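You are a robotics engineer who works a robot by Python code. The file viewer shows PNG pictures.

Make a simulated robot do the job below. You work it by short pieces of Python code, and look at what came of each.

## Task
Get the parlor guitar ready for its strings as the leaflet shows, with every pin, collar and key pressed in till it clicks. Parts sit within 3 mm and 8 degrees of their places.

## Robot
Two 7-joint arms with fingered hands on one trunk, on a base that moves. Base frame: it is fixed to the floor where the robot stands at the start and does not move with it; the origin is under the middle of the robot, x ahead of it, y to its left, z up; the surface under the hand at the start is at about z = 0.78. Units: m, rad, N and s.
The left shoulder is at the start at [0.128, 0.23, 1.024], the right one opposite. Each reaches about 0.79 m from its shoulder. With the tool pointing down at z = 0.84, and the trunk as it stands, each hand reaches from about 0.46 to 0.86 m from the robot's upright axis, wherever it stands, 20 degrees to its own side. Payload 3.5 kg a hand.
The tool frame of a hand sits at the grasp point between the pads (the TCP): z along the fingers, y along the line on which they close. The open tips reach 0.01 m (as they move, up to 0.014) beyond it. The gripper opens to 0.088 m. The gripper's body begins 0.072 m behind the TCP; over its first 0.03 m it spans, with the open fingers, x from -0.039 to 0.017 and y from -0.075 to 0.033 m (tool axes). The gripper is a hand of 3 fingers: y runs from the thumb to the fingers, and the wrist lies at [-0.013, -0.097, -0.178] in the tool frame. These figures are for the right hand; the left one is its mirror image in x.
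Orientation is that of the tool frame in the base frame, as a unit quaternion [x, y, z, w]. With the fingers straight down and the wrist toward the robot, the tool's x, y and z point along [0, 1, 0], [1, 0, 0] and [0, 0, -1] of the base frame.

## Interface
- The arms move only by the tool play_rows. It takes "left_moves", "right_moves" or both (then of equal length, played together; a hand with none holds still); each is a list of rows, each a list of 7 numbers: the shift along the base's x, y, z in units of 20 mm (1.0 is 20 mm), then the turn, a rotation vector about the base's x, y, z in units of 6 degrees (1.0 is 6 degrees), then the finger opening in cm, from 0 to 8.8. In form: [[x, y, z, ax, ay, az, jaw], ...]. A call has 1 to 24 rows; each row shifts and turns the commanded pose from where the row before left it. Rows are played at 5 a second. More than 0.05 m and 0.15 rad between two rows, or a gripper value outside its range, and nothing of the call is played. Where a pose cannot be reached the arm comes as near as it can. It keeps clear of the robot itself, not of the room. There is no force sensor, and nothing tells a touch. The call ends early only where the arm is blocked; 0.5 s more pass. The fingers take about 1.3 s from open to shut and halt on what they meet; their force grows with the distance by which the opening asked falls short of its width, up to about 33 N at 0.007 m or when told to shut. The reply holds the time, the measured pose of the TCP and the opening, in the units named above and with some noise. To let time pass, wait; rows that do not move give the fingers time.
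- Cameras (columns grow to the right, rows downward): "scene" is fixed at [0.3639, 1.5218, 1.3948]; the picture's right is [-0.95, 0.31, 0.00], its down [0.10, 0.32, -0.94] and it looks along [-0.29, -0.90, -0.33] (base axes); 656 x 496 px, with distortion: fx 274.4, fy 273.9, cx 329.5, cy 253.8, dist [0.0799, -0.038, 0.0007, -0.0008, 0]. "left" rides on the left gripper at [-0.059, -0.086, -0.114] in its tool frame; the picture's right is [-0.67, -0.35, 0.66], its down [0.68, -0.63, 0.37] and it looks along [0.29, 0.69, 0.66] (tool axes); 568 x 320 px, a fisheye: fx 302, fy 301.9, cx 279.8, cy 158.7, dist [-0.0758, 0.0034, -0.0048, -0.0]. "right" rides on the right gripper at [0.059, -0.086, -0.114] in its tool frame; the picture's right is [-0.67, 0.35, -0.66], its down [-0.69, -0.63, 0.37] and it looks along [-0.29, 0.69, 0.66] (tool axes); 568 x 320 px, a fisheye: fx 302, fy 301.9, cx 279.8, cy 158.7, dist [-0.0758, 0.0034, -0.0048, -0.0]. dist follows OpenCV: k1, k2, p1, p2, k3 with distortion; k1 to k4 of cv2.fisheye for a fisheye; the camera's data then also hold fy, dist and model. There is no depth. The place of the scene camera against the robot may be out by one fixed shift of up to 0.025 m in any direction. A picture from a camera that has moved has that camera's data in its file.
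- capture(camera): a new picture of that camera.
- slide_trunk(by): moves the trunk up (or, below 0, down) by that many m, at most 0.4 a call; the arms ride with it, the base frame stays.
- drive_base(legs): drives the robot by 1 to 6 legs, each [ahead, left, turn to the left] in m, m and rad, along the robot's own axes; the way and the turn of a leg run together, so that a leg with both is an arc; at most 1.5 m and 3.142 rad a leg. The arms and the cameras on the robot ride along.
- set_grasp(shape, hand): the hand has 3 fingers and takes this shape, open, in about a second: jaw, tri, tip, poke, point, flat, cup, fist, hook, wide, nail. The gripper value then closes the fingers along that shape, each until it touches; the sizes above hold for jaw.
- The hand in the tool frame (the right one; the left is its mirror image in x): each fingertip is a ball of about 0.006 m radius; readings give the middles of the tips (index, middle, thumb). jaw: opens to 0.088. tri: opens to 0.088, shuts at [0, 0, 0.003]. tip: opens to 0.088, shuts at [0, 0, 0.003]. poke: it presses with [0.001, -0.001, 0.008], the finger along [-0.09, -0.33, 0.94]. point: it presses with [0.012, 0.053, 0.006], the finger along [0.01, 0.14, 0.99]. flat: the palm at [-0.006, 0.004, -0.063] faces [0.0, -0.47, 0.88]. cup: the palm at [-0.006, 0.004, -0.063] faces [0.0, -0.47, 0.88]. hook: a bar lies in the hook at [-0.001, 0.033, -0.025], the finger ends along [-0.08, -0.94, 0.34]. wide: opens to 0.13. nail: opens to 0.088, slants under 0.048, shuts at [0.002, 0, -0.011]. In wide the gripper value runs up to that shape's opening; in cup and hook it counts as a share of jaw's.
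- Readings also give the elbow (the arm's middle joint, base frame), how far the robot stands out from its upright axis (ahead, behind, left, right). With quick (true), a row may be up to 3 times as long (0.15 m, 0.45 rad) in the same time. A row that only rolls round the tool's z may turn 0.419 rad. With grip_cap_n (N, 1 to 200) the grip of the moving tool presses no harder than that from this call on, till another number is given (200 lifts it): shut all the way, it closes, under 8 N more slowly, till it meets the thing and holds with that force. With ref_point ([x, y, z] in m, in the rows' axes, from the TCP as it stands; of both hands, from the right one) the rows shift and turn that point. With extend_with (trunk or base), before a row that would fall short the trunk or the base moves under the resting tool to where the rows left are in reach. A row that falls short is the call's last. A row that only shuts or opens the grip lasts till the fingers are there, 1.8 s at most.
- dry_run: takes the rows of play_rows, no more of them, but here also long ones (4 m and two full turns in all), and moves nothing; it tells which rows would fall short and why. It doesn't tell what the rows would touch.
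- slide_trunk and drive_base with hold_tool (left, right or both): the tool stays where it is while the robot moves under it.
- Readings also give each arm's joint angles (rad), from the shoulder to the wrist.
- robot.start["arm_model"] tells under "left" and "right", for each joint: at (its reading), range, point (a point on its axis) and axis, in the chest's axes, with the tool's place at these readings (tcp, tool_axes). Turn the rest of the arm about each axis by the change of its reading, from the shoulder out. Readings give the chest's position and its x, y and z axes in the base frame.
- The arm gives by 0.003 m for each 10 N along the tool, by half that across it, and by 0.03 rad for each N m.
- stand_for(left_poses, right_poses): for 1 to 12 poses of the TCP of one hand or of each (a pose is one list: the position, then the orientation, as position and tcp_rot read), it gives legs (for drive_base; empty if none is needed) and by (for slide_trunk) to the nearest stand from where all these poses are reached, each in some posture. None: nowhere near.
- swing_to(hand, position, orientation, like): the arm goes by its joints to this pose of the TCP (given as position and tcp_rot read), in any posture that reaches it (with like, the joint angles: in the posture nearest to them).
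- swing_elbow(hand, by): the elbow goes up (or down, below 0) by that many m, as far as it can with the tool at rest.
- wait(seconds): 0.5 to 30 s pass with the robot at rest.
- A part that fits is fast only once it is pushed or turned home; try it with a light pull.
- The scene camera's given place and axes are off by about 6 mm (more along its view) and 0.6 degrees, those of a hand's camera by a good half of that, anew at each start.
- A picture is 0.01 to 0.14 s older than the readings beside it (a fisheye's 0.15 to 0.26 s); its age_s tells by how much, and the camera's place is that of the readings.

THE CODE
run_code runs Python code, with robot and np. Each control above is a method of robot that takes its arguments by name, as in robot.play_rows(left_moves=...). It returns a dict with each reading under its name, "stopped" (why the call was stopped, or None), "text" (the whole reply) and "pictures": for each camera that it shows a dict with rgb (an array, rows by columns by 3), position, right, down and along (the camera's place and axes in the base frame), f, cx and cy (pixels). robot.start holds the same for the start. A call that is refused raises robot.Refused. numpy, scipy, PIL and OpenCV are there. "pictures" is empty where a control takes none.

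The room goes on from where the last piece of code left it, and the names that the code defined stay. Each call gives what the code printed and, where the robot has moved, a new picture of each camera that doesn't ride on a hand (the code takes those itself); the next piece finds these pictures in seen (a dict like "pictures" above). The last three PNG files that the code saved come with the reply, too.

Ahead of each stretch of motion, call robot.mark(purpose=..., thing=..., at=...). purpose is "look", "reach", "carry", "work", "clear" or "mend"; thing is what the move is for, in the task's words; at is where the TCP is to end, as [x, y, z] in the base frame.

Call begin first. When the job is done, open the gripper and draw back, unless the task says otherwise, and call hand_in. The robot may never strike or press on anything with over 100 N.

Request:
begin()

```text
The code runs in /workdir/runs/start0.
time_s: 0.0
left_position: [0.4707, 0.0644, 1.1255]
left_tcp_rot: [0.707, 0.707, 0.0, 0.0]
left_opening: 0.0879
left_shape: jaw
left_fingertips: [[-0.0052, 0.0491, 0.0023], [0.0087, 0.05, 0.0027], [0.0, -0.0506, 0.0019]]
left_joint angles: [2.553, 1.059, -1.262, 1.845, 2.443, -2.119, 2.089]
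left_elbow: [0.3242, 0.3478, 1.2171]
right_position: [0.4124, -0.3238, 1.1758]
right_tcp_rot: [0.708, 0.707, 0.0, 0.0]
right_opening: 0.0876
right_shape: jaw
right_fingertips: [[0.0057, 0.0485, 0.0012], [-0.0098, 0.0496, 0.0029], [0.0006, -0.0501, 0.0008]]
right_joint angles: [2.211, 1.724, -0.738, 1.864, 2.869, -2.574, 1.803]
right_elbow: [0.2133, -0.501, 1.1387]
trunk travel left (down, up): [-0.098, 0.356]
robot x, y, heading: [0.0003, -0.0038, 0.002]
stands out: [0.535, 0.241, 0.408, 0.566]
chest position: [0.0722, -0.0013, 1.0065]
chest axes: [[0.9438, 0.0003, -0.3304], [0.0, 1.0, 0.0009], [0.3304, -0.0009, 0.9438]]
at 0 s; pictures: scene
```

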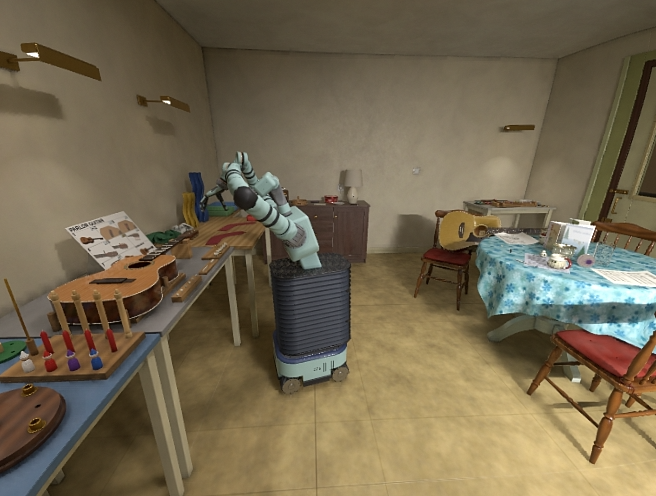

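```python
from PIL import Image
import json
print(robot.start.keys())
print({k:v for k,v in robot.start.items() if k not in ('pictures','text')})
P={}
for c in ['scene','left','right']:
    r=robot.capture(camera=c)
    p=r['pictures'][c]
    P[c]=p
    print(c,{k:v for k,v in p.items() if k!='rgb'})
    im=Image.fromarray(p['rgb'])
    im=im.resize((im.width*2,im.height*2),Image.LANCZOS)
    im.save(f'{c}0.png')
```

```text
dict_keys(['stopped', 'text', 'time_s', 'left_position', 'left_tcp_rot', 'left_opening', 'left_shape', 'left_fingertips', 'left_joint angles', 'left_elbow', 'right_position', 'right_tcp_rot', 'right_opening', 'right_shape', 'right_fingertips', 'right_joint angles', 'right_elbow', 'trunk travel left (down, up)', 'robot x, y, heading', 'stands out', 'chest position', 'chest axes', 'pictures', 'arm_model'])
{'stopped': None, 'time_s': 0.0, 'left_position': [0.4707, 0.0644, 1.1255], 'left_tcp_rot': [0.707, 0.707, 0.0, 0.0], 'left_opening': 0.0879, 'left_shape': 'jaw', 'left_fingertips': [[-0.0052, 0.0491, 0.0023], [0.0087, 0.05, 0.0027], [0.0, -0.0506, 0.0019]], 'left_joint angles': [2.553, 1.059, -1.262, 1.845, 2.443, -2.119, 2.089], 'left_elbow': [0.3242, 0.3478, 1.2171], 'right_position': [0.4124, -0.3238, 1.1758], 'right_tcp_rot': [0.708, 0.707, 0.0, 0.0], 'right_opening': 0.0876, 'right_shape': 'jaw', 'right_fingertips': [[0.0057, 0.0485, 0.0012], [-0.0098, 0.0496, 0.0029], [0.0006, -0.0501, 0.0008]], 'right_joint angles': [2.211, 1.724, -0.738, 1.864, 2.869, -2.574, 1.803], 'right_elbow': [0.2133, -0.501, 1.1387], 'trunk travel left (down, up)': [-0.098, 0.356], 'robot x, y, heading': [0.0003, -0.0038, 0.002], 'stands out': [0.535, 0.241, 0.408, 0.566], 'chest position': [0.0722, -0.0013, 1.0065], 'chest axes': [[0.9438, 0.0003, -0.3304], [0.0, 1.0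, 0.0009], [0.3304, -0.0009, 0.9438]], 'arm_model': {'left': {'at': [2.55411, 1.05924, -1.26257, 1.84446, 2.44381, -2.119, 2.08968], 'range': [[-1.15192, 2.96706], [-0.40143, 2.56563], [-2.56563, 2.56563], [0.03491, 2.51327], [-2.86234, 2.86234], [-2.86234, 2.86234], [-3.00197, 3.00197]], 'point': [[0.0358, 0.1739, 0.0001], [0.0467, 0.2305, 0.0349], [0.0828, 0.2739, 0.1055], [0.1701, 0.3498, 0.2841], [0.1818, 0.2678, 0.3324], [0.1812, 0.0796, 0.381], [0.227, 0.0796, 0.3506]], 'axis': [[0.0009, -0.9556, -0.2947], [-0.8344, -0.1631, 0.5264], [-0.3992, -0.4797, -0.7814], [0.9104, -0.1061, -0.3999], [0.003, 0.9682, -0.2501], [-0.8328, 0.4287, -0.3504], [-0.8332, 0.0003, 0.553]], 'slides': [False, False, False, False, False, False, False], 'tcp': [0.3317, 0.0668, 0.2456], 'tool_axes': [[-0.0004, 1.0, -0.0011], [0.9431, 0.0007, 0.3326], [0.3326, -0.0009, -0.9431]]}, 'right': {'at': [2.21098, 1.72421, -0.73845, 1.86471, 2.8688, -2.57454, 1.80275], 'range': [[-1.15192, 2.96706], [-0.40143, 2.56563], [-2.56563, 2.56563], [0.03491, 2.51327], [-2.86234, 2.86234], [-2.86234, 2.86234], [-3.00197, 3.00197]], 'point': [[0.0357, -0.1721, 0.0004], [0.0516, -0.2301, 0.0309], [0.062, -0.3131, 0.0649], [0.0889, -0.4956, 0.1709], [0.0975, -0.4595, 0.2593], [0.1075, -0.3357, 0.4088], [0.1534, -0.3357, 0.3784]], 'axis': [[-0.0014, -0.9551, 0.2963], [0.6003, -0.2378, -0.7636], [0.1153, -0.9191, 0.3769], [-0.9894, -0.0723, 0.1263], [0.0516, 0.637, 0.7691], [0.8826, 0.1999, 0.4256], [0.8333, -0.0003, -0.5528]], 'slides': [False, False, False, False, False, False, False], 'tcp': [0.2581, -0.3231, 0.2734], 'tool_axes': [[-0.0004, 1.0, -0.0011], [0.943, 0.0007, 0.3328], [0.3328, -0.0009, -0.943]]}}}
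scene {'position': array([0.3639, 1.5218, 1.3948]), 'right': array([-0.9507,  0.3102,  0.    ]), 'down': array([ 0.1029,  0.3155, -0.9433]), 'along': array([-0.2926, -0.8968, -0.3318]), 'f': 274.4, 'cx': 329.5, 'cy': 253.8, 'fy': 273.9, 'dist': array([ 0.0799, -0.038 ,  0.0007, -0.0008,  0.    ]), 'model': 'radial', 'age_s': 0.03}
left {'position': array([0.3853, 0.0065, 1.2394]), 'right': array([-0.3499, -0.6689, -0.6558]), 'down': array([-0.6303,  0.686 , -0.3634]), 'along': array([ 0.6931,  0.2862, -0.6617]), 'f': 302.0, 'cx': 279.8, 'cy': 158.7, 'fy': 301.9, 'dist': array([-0.0758,  0.0034, -0.0048, -0.    ]), 'model': 'fisheye', 'age_s': 0.198}
right {'position': array([ 0.3253, -0.2667,  1.2901]), 'right': array([ 0.3495, -0.67  ,  0.655 ]), 'down': array([-0.6289, -0.6859, -0.366 ]), 'along': array([ 0.6946, -0.2839, -0.661 ]), 'f': 302.0, 'cx': 279.8, 'cy': 158.7, 'fy': 301.9, 'dist': array([-0.0758,  0.0034, -0.0048, -0.    ]), 'model': 'fisheye', 'age_s': 0.19}
at 0 s; pictures: scene0.png, left0.png, right0.png
```

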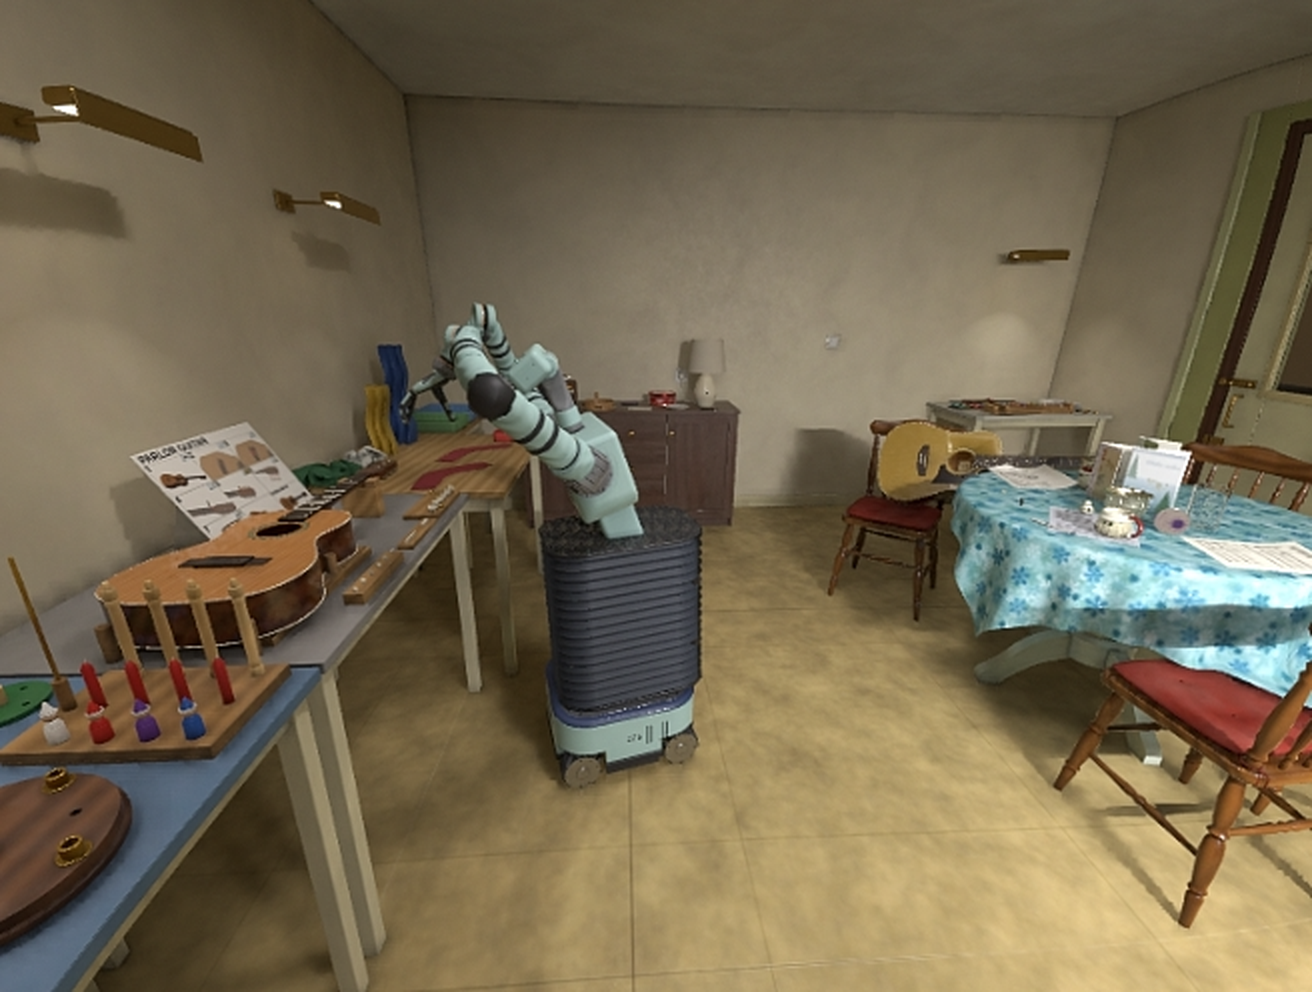

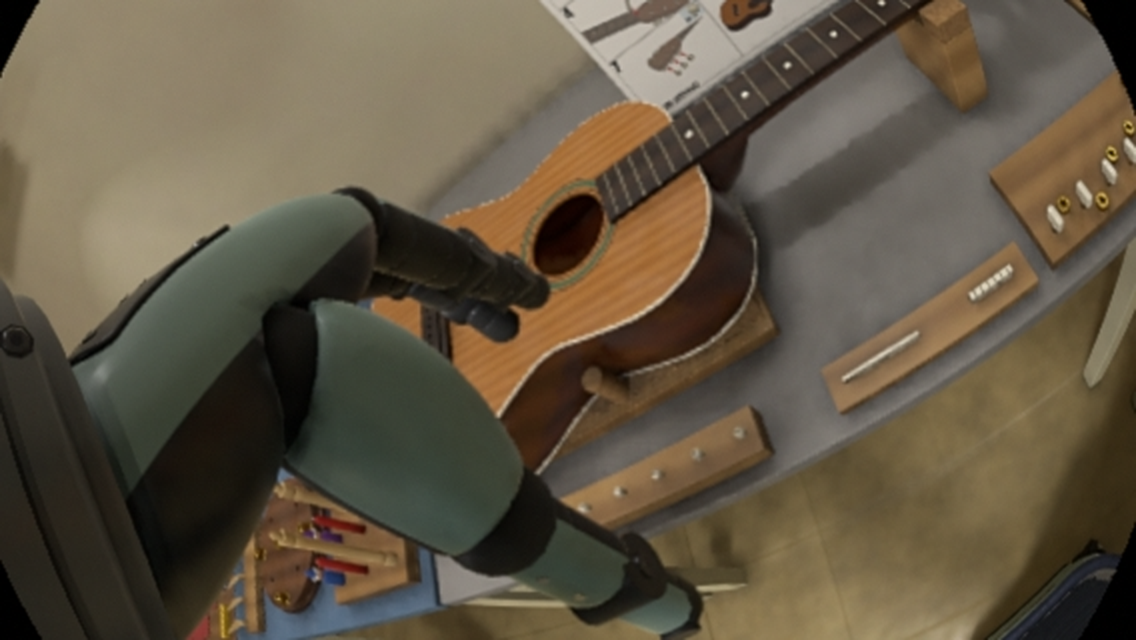

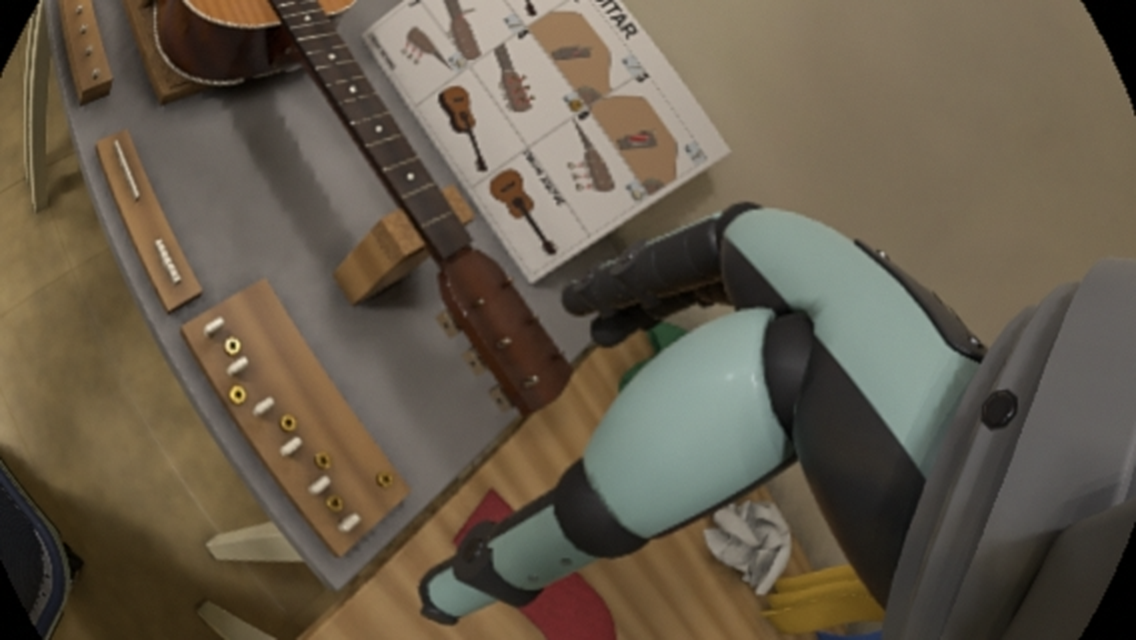

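```python
import cv2
from scipy.spatial.transform import Rotation as Rot
def camR(p): return np.array([p['right'],p['down'],p['along']]).T
def Kof(p): return np.array([[p['f'],0,p['cx']],[0,p['fy'],p['cy']],[0,0,1.]])
def ray(p,uv):
    uv=np.array(uv,float).reshape(-1,1,2)
    if p['model']=='fisheye':
        n=cv2.fisheye.undistortPoints(uv,Kof(p),np.array(p['dist'],float).reshape(4,1))
    else:
        n=cv2.undistortPoints(uv,Kof(p),np.array(p['dist'],float))
    n=n.reshape(-1,2)
    d=np.c_[n,np.ones(len(n))]@camR(p).T
    return d/np.linalg.norm(d,axis=1,keepdims=True)
def proj(p,X):
    X=np.array(X,float).reshape(-1,3)
    c=(X-p['position'])@camR(p)
    if p['model']=='fisheye':
        r=np.hypot(c[:,0],c[:,1]); th=np.arctan2(r,c[:,2]); k=p['dist']
        td=th*(1+k[0]*th**2+k[1]*th**4+k[2]*th**6+k[3]*th**8)
        s=td/np.maximum(r,1e-12)
        return np.c_[p['f']*c[:,0]*s+p['cx'],p['fy']*c[:,1]*s+p['cy']]
    else:
        uv,_=cv2.projectPoints(c.reshape(-1,1,3),np.zeros(3),np.zeros(3),Kof(p),np.array(p['dist'],float))
        return uv.reshape(-1,2)
def onz(p,uv,z):
    d=ray(p,uv); t=(z-p['position'][2])/d[:,2]
    return p['position']+d*t[:,None]
def tri(obs):
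    A=np.zeros((3,3));b=np.zeros(3)
    for p,uv in obs:
        d=ray(p,uv)[0]; M=np.eye(3)-np.outer(d,d); A+=M;b+=M@p['position']
    X=np.linalg.solve(A,b)
    return X,[np.round(proj(p,X)[0]-np.array(uv),1) for p,uv in obs]
def crop(p,box,s,name,grid=0):
    im=Image.fromarray(p['rgb']).crop(box)
    im=im.resize((int(im.width*s),int(im.height*s)),Image.BICUBIC)
    if grid:
        from PIL import ImageDraw
        d=ImageDraw.Draw(im)
        for u in range((box[0]//grid+1)*grid,box[2],grid):
            x=(u-box[0]+.5)*s; d.line([(x,0),(x,8)],fill=(255,255,0)); d.text((x+2,8),str(u),fill=(255,255,0))
        for v in range((box[1]//grid+1)*grid,box[3],grid):
            y=(v-box[1]+.5)*s; d.line([(0,y),(8,y)],fill=(255,255,0)); d.text((10,y-5),str(v),fill=(255,255,0))
    im.save(name); return im
def avgcap(c,n=4):
    acc=[];ps=[]
    for i in range(n):
        p=robot.capture(camera=c)['pictures'][c]; acc.append(p['rgb'].astype(float)); ps.append(p)
    q=dict(ps[-1]); q['rgb']=np.clip(np.mean(acc,0)+.5,0,255).astype(np.uint8)
    for k in ['position','right','down','along']: q[k]=np.mean([x[k] for x in ps],0)
    return q
S0=avgcap('scene',6);L0=avgcap('left',6);R0=avgcap('right',6)
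crop(S0,(55,200,215,300),8,'a.png',10)
crop(R0,(170,0,380,150),6,'b.png',10)
crop(L0,(260,0,420,70),7,'c.png',10)
```

```text
at 0 s; pictures: a.png, b.png, c.png
```

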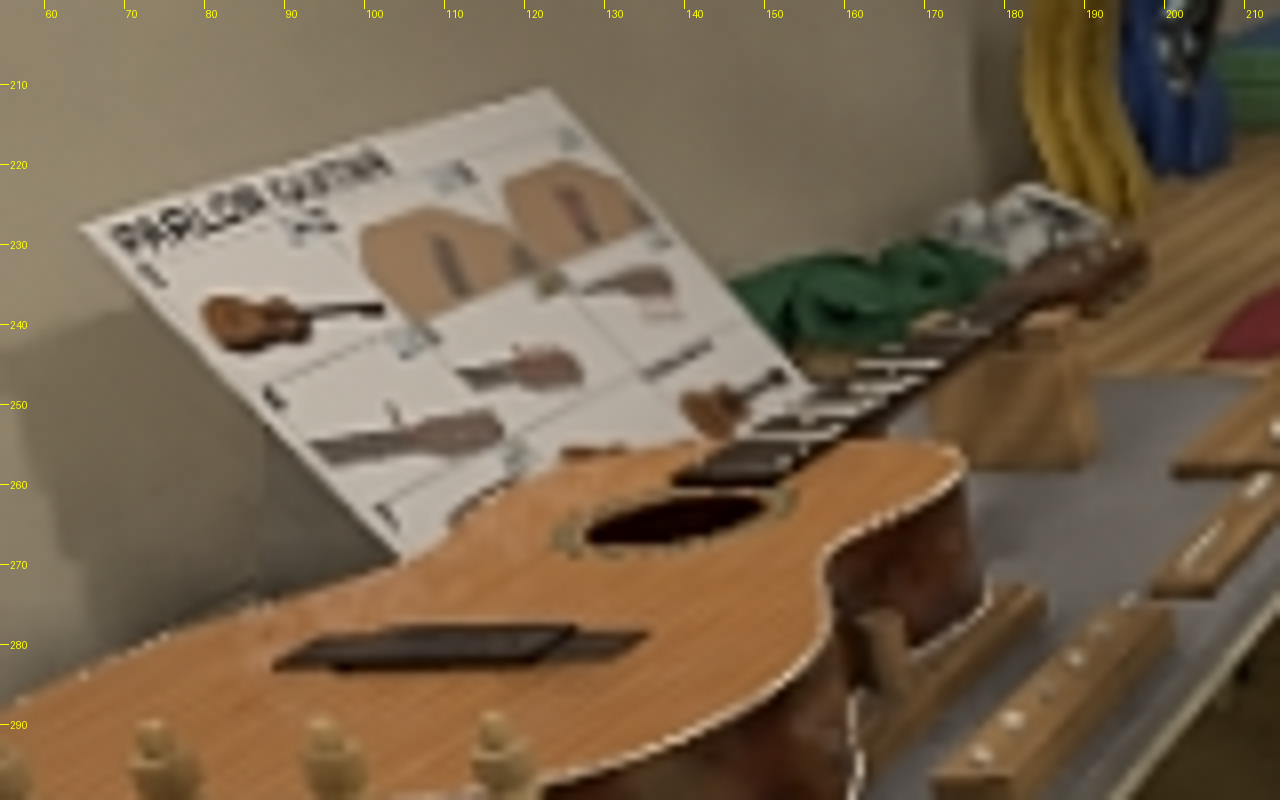

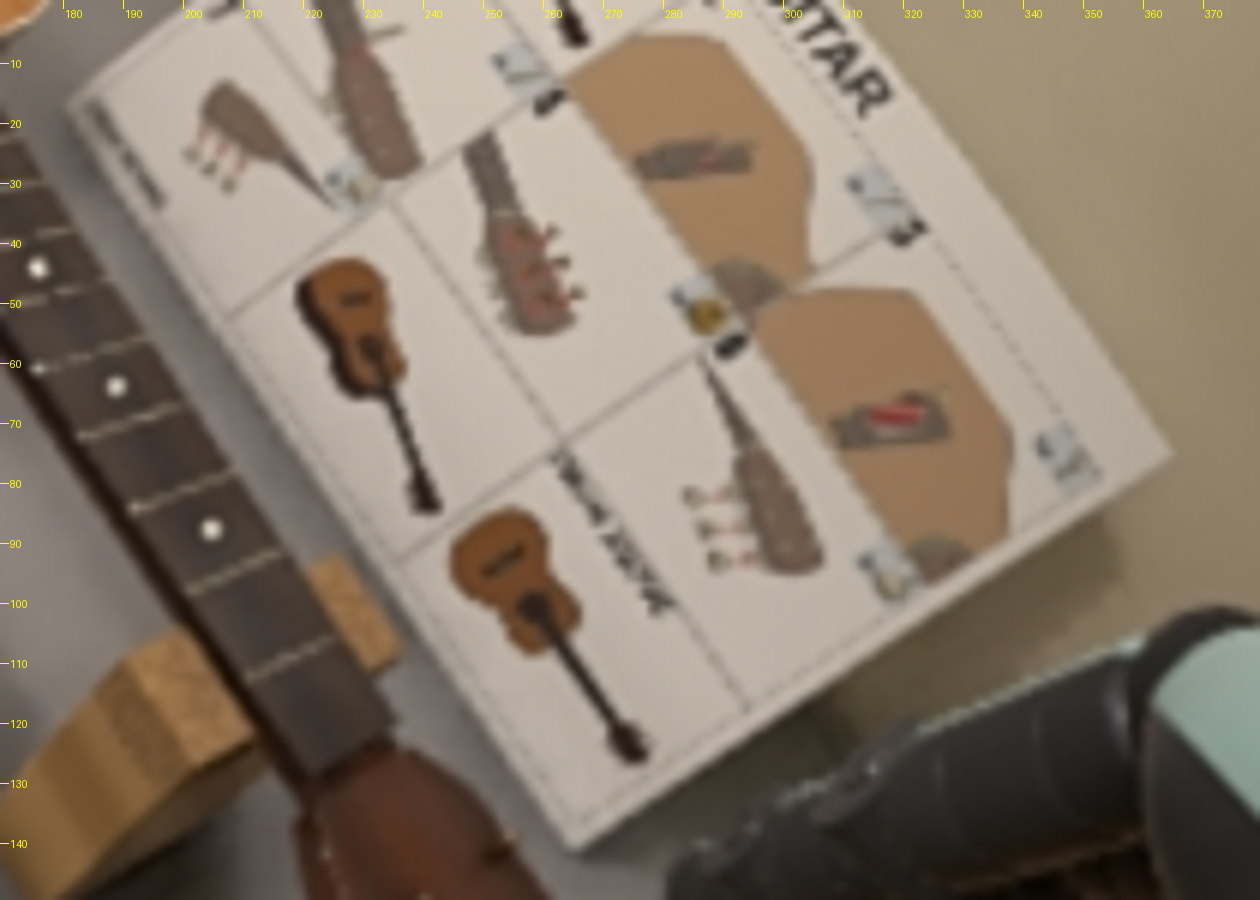

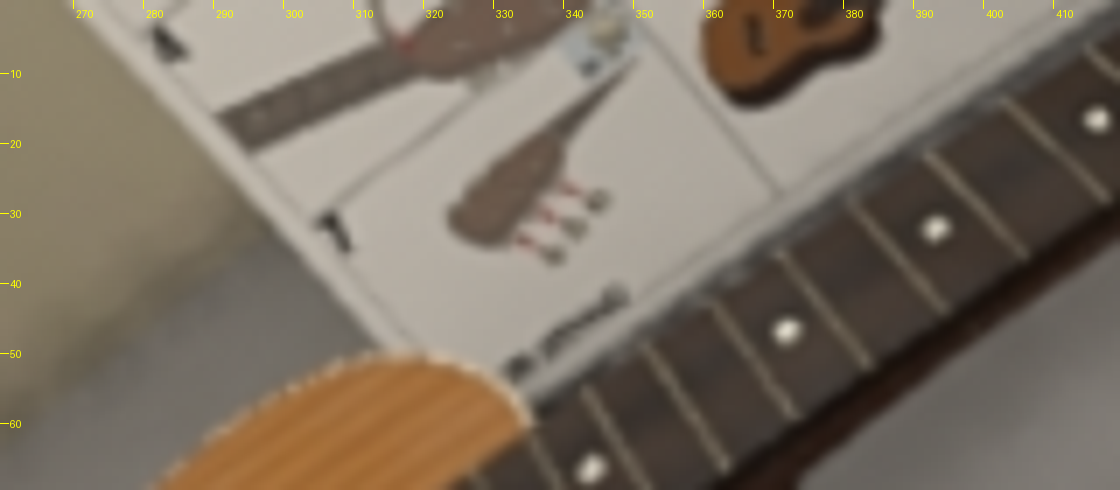

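```python
crop(R0,(40,55,300,300),4,'a.png',10)
crop(L0,(270,30,568,280),4,'b.png',10)
crop(S0,(40,220,250,340),6,'c.png',10)
```

```text
at 0 s; pictures: a.png, b.png, c.png
```

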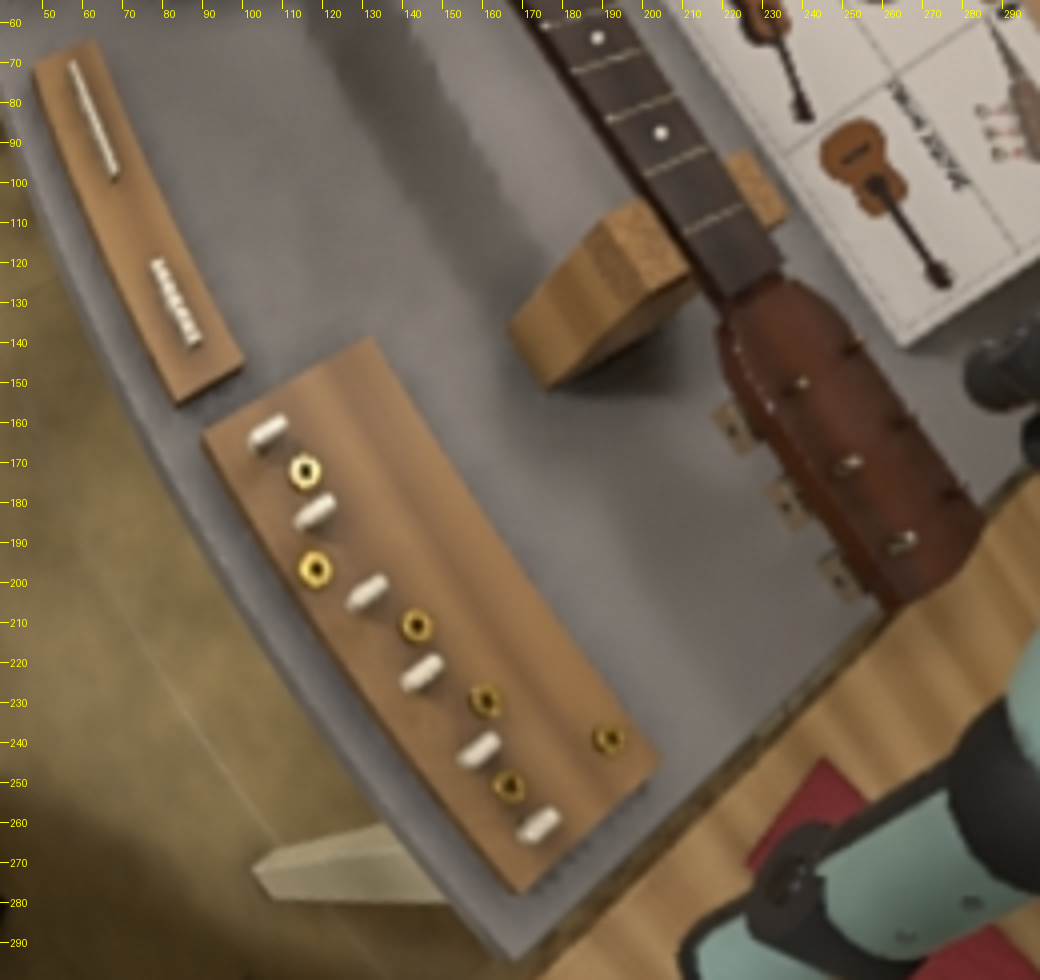

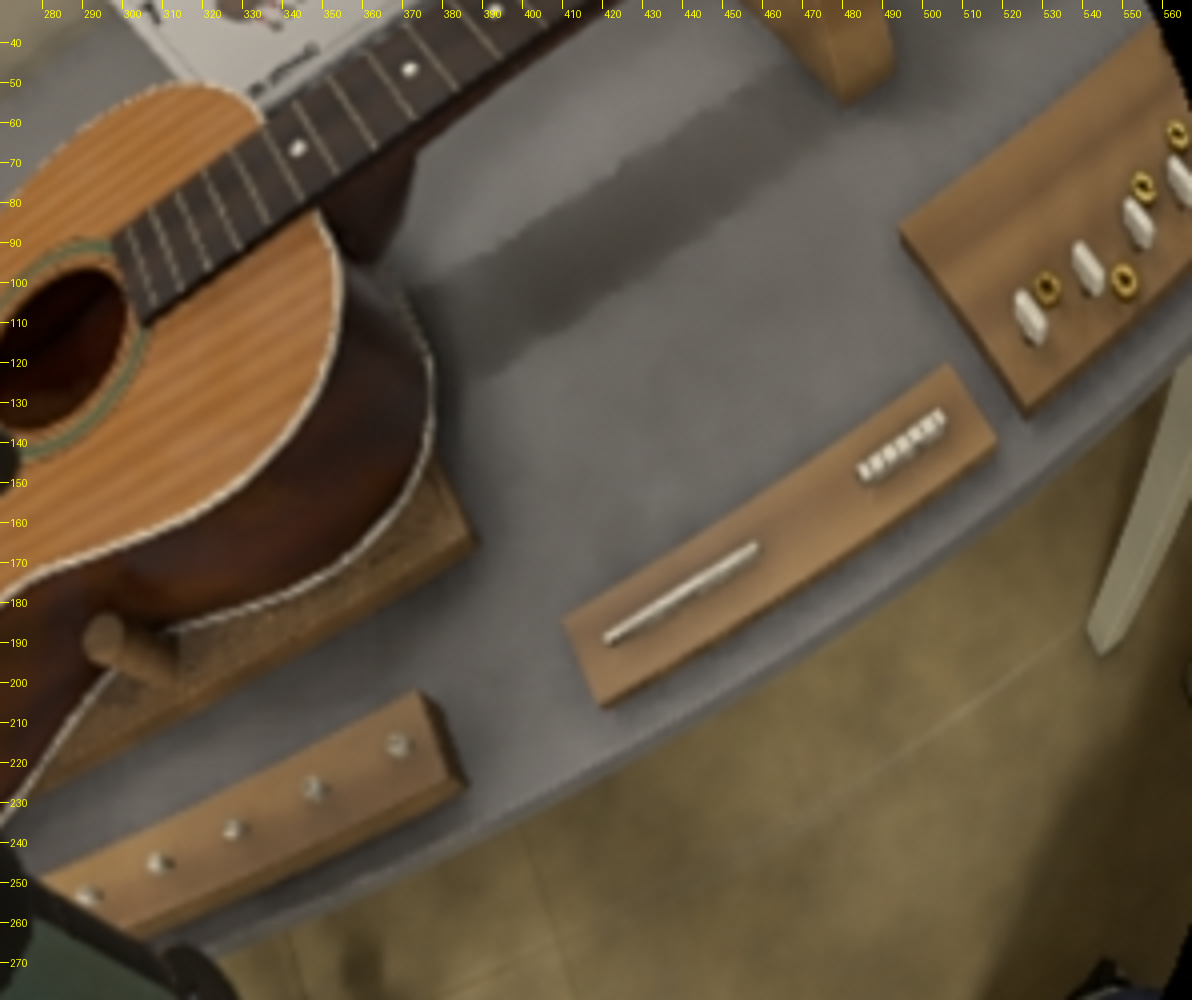

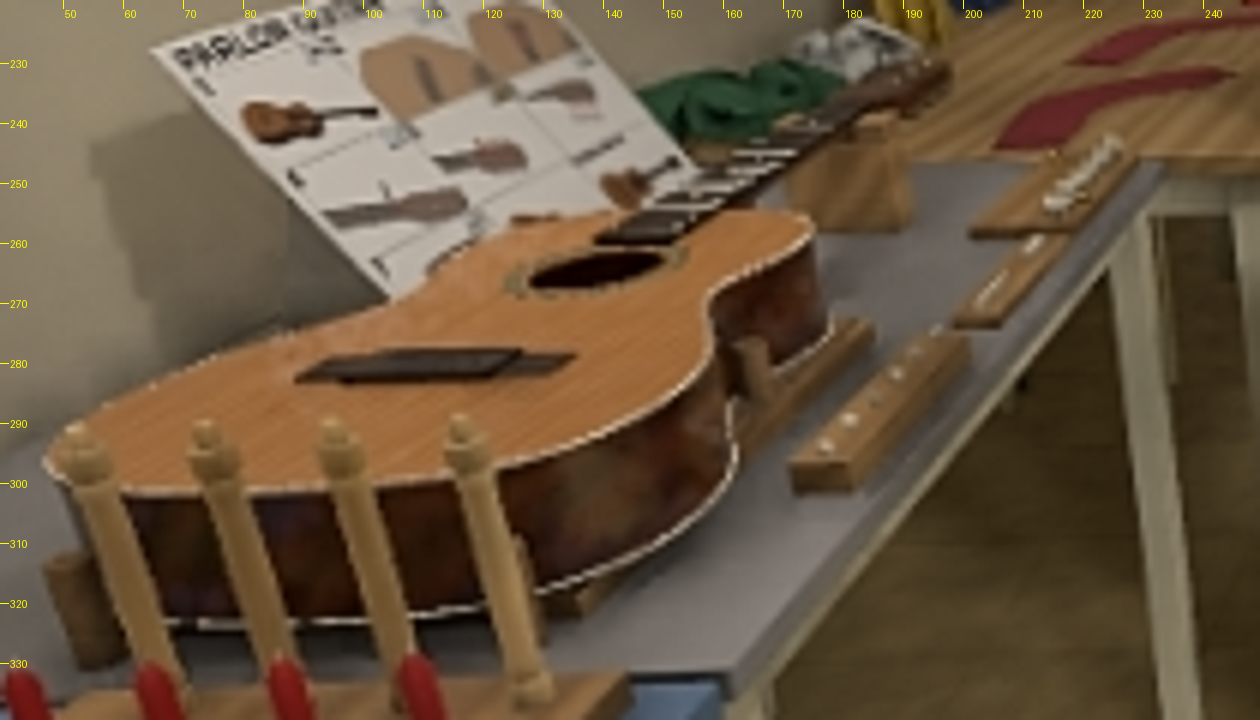

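```python
def cp(box,s,x,y): return (box[0]+x/s-.5,box[1]+y/s-.5)
a=lambda x,y:cp((40,55),4,x,y); b=lambda x,y:cp((270,30),4,x,y); c=lambda x,y:cp((40,220),6,x,y)
np.set_printoptions(precision=4,suppress=True,linewidth=160)
T={'saddle_l':[(R0,a(72,62)),(L0,b(607,640))],
'saddle_r':[(R0,a(117,175)),(L0,b(757,546))],
'nut_l':[(R0,a(157,260)),(L0,b(862,473))],
'nut_r':[(R0,a(197,345)),(L0,b(942,414))],
'key1':[(R0,a(268,432)),(L0,b(1031,316))],
'key2':[(R0,a(315,511)),(L0,b(1088,268))],
'key3':[(R0,a(367,592)),(L0,b(1139,222))],
'col1':[(R0,a(305,471)),(L0,b(1047,288))],
'col2':[(R0,a(316,569)),(L0,b(1124,281))],
'col3':[(R0,a(417,626)),(L0,b(1143,186))],
'col4':[(R0,a(486,700)),(L0,b(1178,134))],
'tray_c1':[(R0,a(203,433)),(L0,b(1027,411))],
'tray_c2':[(R0,a(371,338)),(L0,b(900,228))],
'rack_c1':[(R0,a(178,403)),(L0,b(996,437))],
'rack_c2':[(R0,a(243,360)),(L0,b(947,364))],
'rack_c3':[(R0,a(92,40)),(L0,b(563,620))],
'rack_c4':[(R0,a(33,68)),(L0,b(603,706))],
'dot':[(R0,(175.2,44.2)),(L0,(415-.0,16.8))],
}
for k,v in T.items():
    X,e=tri(v); print(k,X,e)
crop(R0,(10,0,210,80),6,'a.png',10)
crop(L0,(170,70,330,290),5,'b.png',10)
```

```text
saddle_l [0.5672 0.0135 0.8076] [array([ 0.1, -0.1]), array([0.1, 0.2])]
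saddle_r [ 0.5502 -0.0554  0.806 ] [array([ 0.1, -0.1]), array([0.1, 0.1])]
nut_l [ 0.5356 -0.1056  0.8119] [array([-0.1,  0. ]), array([-0.1, -0.1])]
nut_r [ 0.5252 -0.1484  0.8091] [array([ 0.2, -0.2]), array([0.1, 0.2])]
key1 [ 0.514  -0.2021  0.8274] [array([-0.2,  0.2]), array([-0.2, -0.3])]
key2 [ 0.5041 -0.2394  0.8279] [array([-0.3,  0.2]), array([-0.3, -0.4])]
key3 [ 0.4939 -0.2772  0.8289] [array([-0.4,  0.3]), array([-0.3, -0.4])]
col1 [ 0.5186 -0.224   0.816 ] [array([-0.3,  0.2]), array([-0.2, -0.3])]
col2 [ 0.4901 -0.2548  0.8156] [array([-0.3,  0.2]), array([-0.3, -0.4])]
col3 [ 0.5026 -0.3026  0.8186] [array([-0.2,  0.1]), array([-0.2, -0.2])]
col4 [ 0.4976 -0.3441  0.8201] [array([-0.3,  0.2]), array([-0.2, -0.3])]
tray_c1 [ 0.4988 -0.1781  0.8058] [array([-0.5,  0.4]), array([-0.4, -0.7])]
tray_c2 [ 0.5924 -0.2031  0.8088] [array([-0., -0.]), array([-0., -0.])]
rack_c1 [ 0.5021 -0.1601  0.8033] [array([ 0.2, -0.2]), array([0.1, 0.3])]
rack_c2 [ 0.5382 -0.1679  0.8062] [array([ 0. , -0.1]), array([-0.,  0.])]
rack_c3 [0.5891 0.0222 0.8002] [array([ 0.6, -0.6]), array([0.5, 0.8])]
rack_c4 [0.552  0.0312 0.7976] [array([ 0. , -0.1]), array([0., 0.])]
dot [ 0.6743 -0.1524  0.9686] [array([-0.2,  0.2]), array([-0.3, -0.3])]
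at 0 s; pictures: a.png, b.png
```

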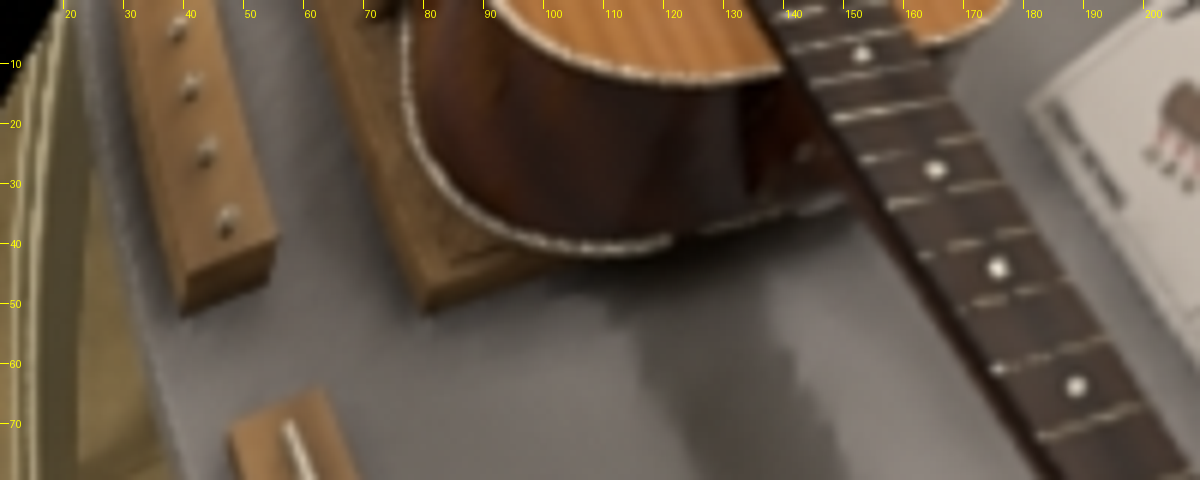

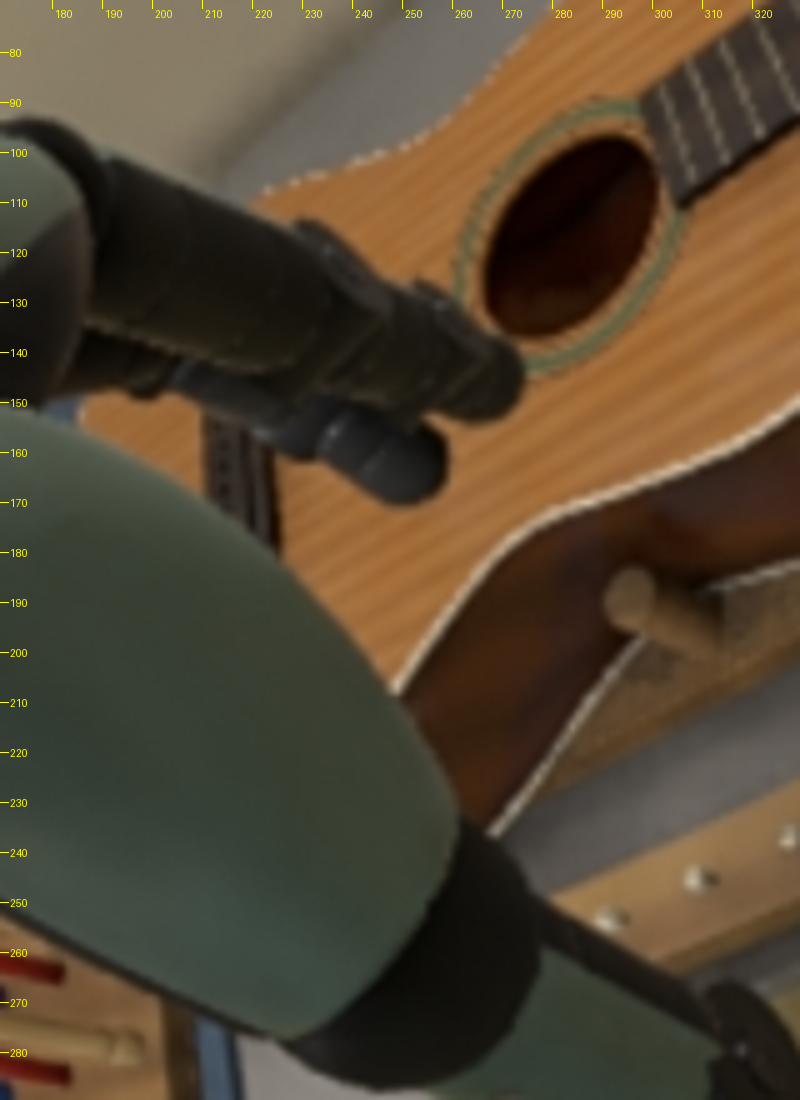

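```python
T={'d12':[(R0,(152.8,8.4)),(L0,(343.7,66.3))],
'd9':[(R0,(165,27.7)),(L0,(371.5,46.7))],
'd7':[(R0,(175.3,44.0)),(L0,(392.8,32.2))],
'd5':[(R0,(188.5,63.7)),(L0,(415,16.8))],
'pinA':[(R0,(47.2,36)),(L0,b(397,745))],
'pinB':[(R0,(43.7,25)),(L0,b(314,789))],
'pinC':[(R0,(41.2,14)),(L0,b(233,829))],
'pinD':[(R0,(38.7,4.5)),(L0,b(159,862))],
'pinA_s':[(S0,c(937,331)),(L0,b(397,745))],
'pinC_s':[(S0,c(897,374)),(L0,b(233,829))],
'pinE_s':[(S0,c(849,420)),(L0,b(88,896))],
'hole':[(S0,c(597,269)),(L0,(283.7,116.5))],
'fbend_near':[(S0,c(673,240)),(L0,(306,109.5))],
'fbend_far':[(S0,c(597,238)),(L0,(297,89))],
'leafBR':[(R0,(265,141)),(S0,(157,249))],
'leafTR':[(R0,(364.5,75)),(S0,(122.7,210))],
}
for k,v in T.items():
    X,e=tri(v); print(k,X,e)
for z in (0.88,0.89,0.9,0.91):
    print(z,'bridge S',onz(S0,[c(297,378),c(575,355),c(400,352),c(520,350),c(345,380),c(490,373)],z), 'L',onz(L0,[(215,163),(222,165)],z))
for z in (0.88,0.90):
    print(z,onz(R0,[a(730,297),a(780,265),a(800,383),a(850,463),a(905,540),a(855,347),a(905,420),a(955,492),a(890,610),a(985,520)],z))
```

```text
d12 [ 0.7622 -0.0337  0.9173] [array([ 1.2, -1.2]), array([1.5, 1.3])]
d9 [ 0.7477 -0.0899  0.917 ] [array([ 1.2, -1.2]), array([1.4, 1.3])]
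d7 [ 0.7355 -0.1331  0.9175] [array([ 1.1, -1.1]), array([1.3, 1.3])]
d5 [ 0.7244 -0.1813  0.9169] [array([ 1.1, -1.1]), array([1.2, 1.2])]
pinA [0.5902 0.1035 0.817 ] [array([ 0.6, -0.6]), array([0.6, 0.9])]
pinB [0.6007 0.1431 0.8141] [array([ 0.8, -0.7]), array([0.8, 1.1])]
pinC [0.6116 0.1832 0.8132] [array([ 0.8, -0.7]), array([0.7, 1.1])]
pinD [0.6204 0.2205 0.8147] [array([ 1.1, -1. ]), array([1.1, 1.5])]
pinA_s [0.5939 0.1007 0.8318] [array([1.7, 0.4]), array([-3.2, -4. ])]
pinC_s [0.614  0.1778 0.8299] [array([1.7, 0.5]), array([-2.9, -3.6])]
pinE_s [0.6348 0.2544 0.8295] [array([2. , 0.6]), array([-2.9, -3.6])]
hole [0.8136 0.104  0.9114] [array([2. , 1.5]), array([-3.9, -4.1])]
fbend_near [0.7736 0.0629 0.917 ] [array([1.7, 1.2]), array([-3.6, -3.8])]
fbend_far [0.8268 0.0511 0.9204] [array([1.6, 1.3]), array([-3.4, -3.5])]
leafBR [ 0.8612 -0.421   0.8171] [array([ 6.9, -6.3]), array([3.3, 2.2])]
leafTR [ 1.0081 -0.4607  1.0633] [array([ 6. , -4.2]), array([1.9, 2.9])]
0.88 bridge S [[0.9903 0.1618 0.88  ]
 [0.8218 0.1783 0.88  ]
 [0.9411 0.132  0.88  ]
 [0.8616 0.1554 0.88  ]
 [0.9577 0.1764 0.88  ]
 [0.8679 0.195  0.88  ]] L [[0.9074 0.3103 0.88  ]
 [0.8812 0.2922 0.88  ]]
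0.89 bridge S [[0.9782 0.1882 0.89  ]
 [0.8129 0.2044 0.89  ]
 [0.9298 0.159  0.89  ]
 [0.8519 0.1819 0.89  ]
 [0.9462 0.2025 0.89  ]
 [0.8581 0.2207 0.89  ]] L [[0.8928 0.3018 0.89  ]
 [0.8674 0.2842 0.89  ]]
0.9 bridge S [[0.966  0.2147 0.9   ]
 [0.804  0.2305 0.9   ]
 [0.9186 0.186  0.9   ]
 [0.8423 0.2084 0.9   ]
 [0.9347 0.2287 0.9   ]
 [0.8483 0.2465 0.9   ]] L [[0.8783 0.2934 0.9   ]
 [0.8536 0.2763 0.9   ]]
0.91 bridge S [[0.9538 0.2411 0.91  ]
 [0.7951 0.2566 0.91  ]
 [0.9074 0.213  0.91  ]
 [0.8326 0.235  0.91  ]
 [0.9231 0.2548 0.91  ]
 [0.8385 0.2723 0.91  ]] L [[0.8638 0.2849 0.91  ]
 [0.8398 0.2683 0.91  ]]
0.88 [[ 0.7017 -0.3124  0.88  ]
 [ 0.7398 -0.3208  0.88  ]
 [ 0.6946 -0.3635  0.88  ]
 [ 0.6811 -0.4051  0.88  ]
 [ 0.6705 -0.4483  0.88  ]
 [ 0.737  -0.3754  0.88  ]
 [ 0.726  -0.4174  0.88  ]
 [ 0.7153 -0.4596  0.88  ]
 [ 0.6342 -0.4584  0.88  ]
 [ 0.7162 -0.4815  0.88  ]]
0.9 [[ 0.6833 -0.3102  0.9   ]
 [ 0.7195 -0.3182  0.9   ]
 [ 0.6766 -0.3588  0.9   ]
 [ 0.6637 -0.3984  0.9   ]
 [ 0.6537 -0.4395  0.9   ]
 [ 0.7169 -0.3701  0.9   ]
 [ 0.7065 -0.4101  0.9   ]
 [ 0.6963 -0.4502  0.9   ]
 [ 0.6191 -0.4491  0.9   ]
 [ 0.6971 -0.4711  0.9   ]]
at 0 s; pictures: none, as the robot has not moved
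```

```python
rs=[robot.capture(camera='left') for i in range(12)]
print(rs[0].keys()); print(rs[0]['text'])
pos=np.array([r['pictures']['left']['position'] for r in rs]); print(pos.mean(0),pos.std(0)*1000)
al=np.array([r['pictures']['left']['along'] for r in rs]); print(al.std(0)*1000)
for k in ['left_position','left_tcp_rot','left_opening','left_fingertips','robot x, y, heading','chest position']:
    if k in rs[0]:
        A=np.array([r[k] for r in rs]); print(k,A.mean(0),A.std(0)*1000)
print([m for m in dir(robot) if not m.startswith('_')])
import inspect
for m in ['play_rows','dry_run','stand_for','swing_to','drive_base','slide_trunk','set_grasp','mark']:
    try: print(m,inspect.signature(getattr(robot,m)),getattr(robot,m).__doc__)
    except Exception as e: print(m,e)
```

```text
dict_keys(['stopped', 'text', 'taken', 'pictures'])
taken
[0.3853 0.0065 1.2394] [0. 0. 0.]
[0. 0. 0.]
['Refused', 'start']
play_rows (**given) None
dry_run (**given) None
stand_for (**given) None
swing_to (**given) None
drive_base (**given) None
slide_trunk (**given) None
set_grasp (**given) None
mark (**given) None
at 0 s; pictures: none, as the robot has not moved
```

```python
th0=np.radians(-14.2)
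N=np.array([np.cos(th0),np.sin(th0),0]); Sx=np.array([-np.sin(th0),np.cos(th0),0]); Z=np.array([0,0,1.])
def W(n,s,z): return n*N+s*Sx+z*Z
def NS(p): p=np.array(p); return np.array([p@N,p@Sx,p[...,2]]).T
def Rtool(y,z=(0,0,-1)):
    z=np.array(z,float); z/=np.linalg.norm(z); y=np.array(y,float); y=y-z*(y@z); y/=np.linalg.norm(y)
    return np.array([np.cross(y,z),y,z]).T
def quat(R): return Rot.from_matrix(R).as_quat()
def pose(p,R): return [float(x) for x in list(p)+list(quat(R))]
AM=robot.start['arm_model']
def fk(h,q):
    m=AM[h]; R=np.eye(3); t=np.zeros(3); pts=[];axs=[]
    for i in range(7):
        ax=np.array(m['axis'][i]); ax/=np.linalg.norm(ax); pt=np.array(m['point'][i])
        pts.append(R@pt+t); axs.append(R@ax)
        Ri=Rot.from_rotvec(ax*(q[i]-m['at'][i])).as_matrix()
        t=t+R@(pt-Ri@pt); R=R@Ri
    return R@np.array(m['tcp'])+t, R@np.array(m['tool_axes']).T, np.array(pts), np.array(axs)
st=robot.start
C=np.array(st['chest axes']).T; c0=np.array(st['chest position'])
for h in ['left','right']:
    p,R,pts,axs=fk(h,st[h+'_joint angles']); print(h,c0+C@p, C@R, c0+pts@C.T)
def t(l=None,r=None):
    kw={}
    if l: kw['left_poses']=l
    if r: kw['right_poses']=r
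    try:
        x=robot.stand_for(**kw); print(x['text'])
    except Exception as e: print('ref',e)
t(l=[pose(W(.546,.116,.81),Rtool(N))])
t(l=[pose(W(.546,.116,.81),Rtool(N)),pose(W(.763,.45,.925),Rtool(-Sx)),pose(W(.547,.245,.83),Rtool(-Sx)),pose(W(.547,.445,.83),Rtool(-Sx))])
t(r=[pose(W(.546,.116,.81),Rtool(N)),pose(W(.763,.45,.925),Rtool(Sx)),pose(W(.547,.245,.83),Rtool(Sx)),pose(W(.547,.445,.83),Rtool(Sx))])
t(r=[pose(W(.546,.007,.81),Rtool(N)),pose(W(.745,-.13,.925),Rtool(Sx)),pose(W(.547,-.27,.82),Rtool(Sx)),pose(W(.77,-.27,.9),Rtool(Sx))])
```

```text
left [0.4665 0.0654 1.1285] [[ 0.0002  1.      0.0023]
 [ 1.     -0.0003  0.0008]
 [ 0.0008  0.0023 -1.    ]] [[0.106  0.1726 0.9949]
 [0.1278 0.2292 1.0242]
 [0.1853 0.2725 1.0789]
 [0.3268 0.3483 1.2186]
 [0.3538 0.2662 1.2602]
 [0.3692 0.0779 1.306 ]
 [0.4024 0.078  1.2622]]
right [ 0.4061 -0.3244  1.1792] [[-0.0008  1.      0.0026]
 [ 1.      0.0007  0.0015]
 [ 0.0014  0.0026 -1.    ]] [[ 0.106  -0.1734  0.9949]
 [ 0.1311 -0.2314  1.0184]
 [ 0.1522 -0.3144  1.047 ]
 [ 0.2126 -0.497   1.138 ]
 [ 0.2499 -0.461   1.2187]
 [ 0.3087 -0.3375  1.3567]
 [ 0.342  -0.3374  1.3128]]
legs: []
by: 0.0
legs: [[0.225, 0.075, 0.0], [0.0, 0.0, -0.262]]
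by: 0.0
legs: [[0.375, 0.3, 0.0]]
by: 0.2
legs: [[0.15, -0.075, 0.0]]
by: 0.0
at 0 s; pictures: scene
```

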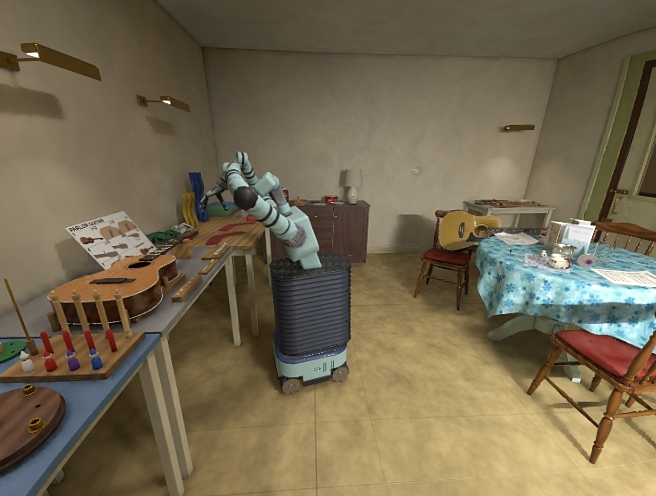

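```python
print('edge',NS(onz(L0,[b(1190,345),b(900,570),b(600,755),b(230,935)],0.78)),NS(onz(R0,[a(515,957),a(300,680),a(100,350)],0.78)))
print('edgeS',NS(onz(S0,[c(722,672),c(1000,350),c(1165,165)],0.78)))
print('base',onz(S0,[(291,394),(341,381)],0.0))
from scipy.optimize import least_squares
def chest_for(bn,bs,head,dz=0):
    Rb=Rot.from_euler('z',head).as_matrix()
    return W(bn,bs,0)+Rb@np.array([0.072,0,1.0065+dz]), Rb@Rot.from_euler('y',np.arcsin(.3304)).as_matrix()
def jac(h,q):
    p,R,pts,axs=fk(h,q)
    return p,R,np.vstack([np.cross(axs,p-pts).T,axs.T]),pts
RNG=np.array(AM['left']['range'])
def ik(h,p,R,ch,q0,it=60,mid=0.05):
    c0,C=ch; pl=C.T@(np.array(p)-c0); Rl=C.T@R; q=np.array(q0,float)
    m=RNG.mean(1); hw=(RNG[:,1]-RNG[:,0])/2
    for i in range(it):
        pp,RR,J,pts=jac(h,q)
        e=np.r_[pl-pp,0.2*Rot.from_matrix(Rl@RR.T).as_rotvec()]; J=J.copy(); J[3:]*=0.2
        Ji=J.T@np.linalg.inv(J@J.T+1e-4*np.eye(6))
        g=-((q-m)/hw)**7*mid*4 if i<it-8 else np.zeros(7)
        dq=Ji@e+(np.eye(7)-Ji@J)@g
        dq*=min(1,0.3/np.abs(dq).max().clip(1e-9))
        q=np.clip(q+dq,RNG[:,0],RNG[:,1])
    pp,RR,J,pts=jac(h,q)
    err=np.linalg.norm(np.r_[pl-pp,0.2*Rot.from_matrix(Rl@RR.T).as_rotvec()])
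    marg=np.minimum(q-RNG[:,0],RNG[:,1]-q)
    return q,err,marg.min(),c0+C@pts[3]
qL=st['left_joint angles'];qR=st['right_joint angles']
import time
t0=time.time()
for bn,bs in [(0.18,0.0),(0.18,0.08),(0.18,0.16),(0.21,0.1)]:
    ch=chest_for(bn,bs,th0); print('stand',bn,bs)
    q=qL
    for nm,p,R in [('saddle',W(.546,.116,.81),Rtool(N)),('bridge',W(.763,.45,.925),Rtool(-Sx)),('bridgefar',W(.80,.46,.95),Rtool(-Sx)),('pinA',W(.547,.245,.83),Rtool(-Sx)),('pinF',W(.547,.445,.83),Rtool(-Sx))]:
        q,e,m,el=ik('left',p,R,ch,q); print(' ',nm,np.round(q,2),round(e,4),round(m,2),np.round(NS(el),2))
print(time.time()-t0)
```

```text
edge [[ 0.5068 -0.1574  0.78  ]
 [ 0.5139  0.0303  0.78  ]
 [ 0.5158  0.1771  0.78  ]
 [ 0.5169  0.3615  0.78  ]] [[ 0.5132 -0.309   0.78  ]
 [ 0.5135 -0.1579  0.78  ]
 [ 0.5087  0.0163  0.78  ]]
edgeS [[ 0.5424  0.6391  0.78  ]
 [ 0.5445  0.1622  0.78  ]
 [ 0.5391 -0.3737  0.78  ]]
base [[ 0.1727  0.1686  0.    ]
 [-0.157   0.1694  0.    ]]
stand 0.18 0.0
  saddle [ 2.04  1.07 -1.68  2.51  1.55 -1.95  2.84] 0.0982 0.0 [0.56 0.38 1.09]
  bridge [ 1.51  1.26 -0.59  0.74  2.86 -2.59 -0.49] 0.0223 0.0 [0.52 0.46 1.02]
  bridgefar [ 1.87  1.03 -0.53  0.14  2.8  -2.86 -0.47] 0.0281 0.0 [0.56 0.39 1.08]
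  pinA [ 2.97  0.31  0.59  0.03  2.86 -2.86 -3.  ] 0.8439 0.0 [0.42 0.16 1.3 ]
  pinF [ 2.97  2.57  2.42  0.03  2.86 -2.86  3.  ] 0.6033 0.0 [0.24 0.5  0.91]
stand 0.18 0.08
  saddle [ 2.33  0.65 -1.79  2.51  1.63 -1.75  3.  ] 0.0073 0.0 [0.58 0.33 1.15]
  bridge [ 1.42  1.28 -0.59  1.11  2.82 -2.25 -0.46] 0.0 0.04 [0.5  0.55 1.01]
  bridgefar [ 1.65  1.12 -0.63  0.72  2.84 -2.51 -0.42] 0.0 0.02 [0.55 0.5  1.03]
  pinA [ 0.83  1.34 -0.34  2.43  2.2  -1.43  0.01] 0.0 0.08 [0.43 0.59 0.94]
  pinF [-0.11  1.44  0.55  2.05  2.67 -1.76 -0.62] 0.0 0.19 [0.29 0.62 0.97]
stand 0.18 0.16
  saddle [ 2.47  0.39 -1.79  2.27  1.72 -1.59  2.95] 0.0 0.05 [0.56 0.32 1.17]
  bridge [ 1.46  1.25 -0.67  1.32  2.71 -2.01 -0.4 ] 0.0 0.15 [0.51 0.62 1.01]
  bridgefar [ 1.57  1.08 -0.56  1.02  2.71 -2.3  -0.3 ] 0.0 0.15 [0.55 0.58 1.01]
  pinA [ 1.13  1.07 -0.61  2.43  1.99 -1.51  0.35] 0.0 0.09 [0.51 0.61 0.91]
  pinF [ 0.14  1.48  0.31  2.25  2.51 -1.55 -0.45] 0.0 0.26 [0.32 0.7  0.97]
stand 0.21 0.1
  saddle [ 2.55  0.46 -1.86  2.51  1.65 -1.55  3.  ] 0.0219 0.0 [0.58 0.28 1.19]
  bridge [ 1.41  1.44 -0.73  1.35  2.85 -2.   -0.54] 0.0 0.01 [0.5  0.59 1.03]
  bridgefar [ 1.51  1.24 -0.59  1.06  2.85 -2.33 -0.37] 0.0 0.01 [0.55 0.56 1.02]
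  pinA [ 0.86  1.32 -0.37  2.51  2.12 -1.4   0.15] 0.0129 0.0 [0.47 0.6  0.94]
  pinF [-0.26  1.42  0.68  2.19  2.64 -1.69 -0.61] 0.0 0.22 [0.29 0.64 0.97]
0.5806951522827148
at 0 s; pictures: none, as the robot has not moved
```

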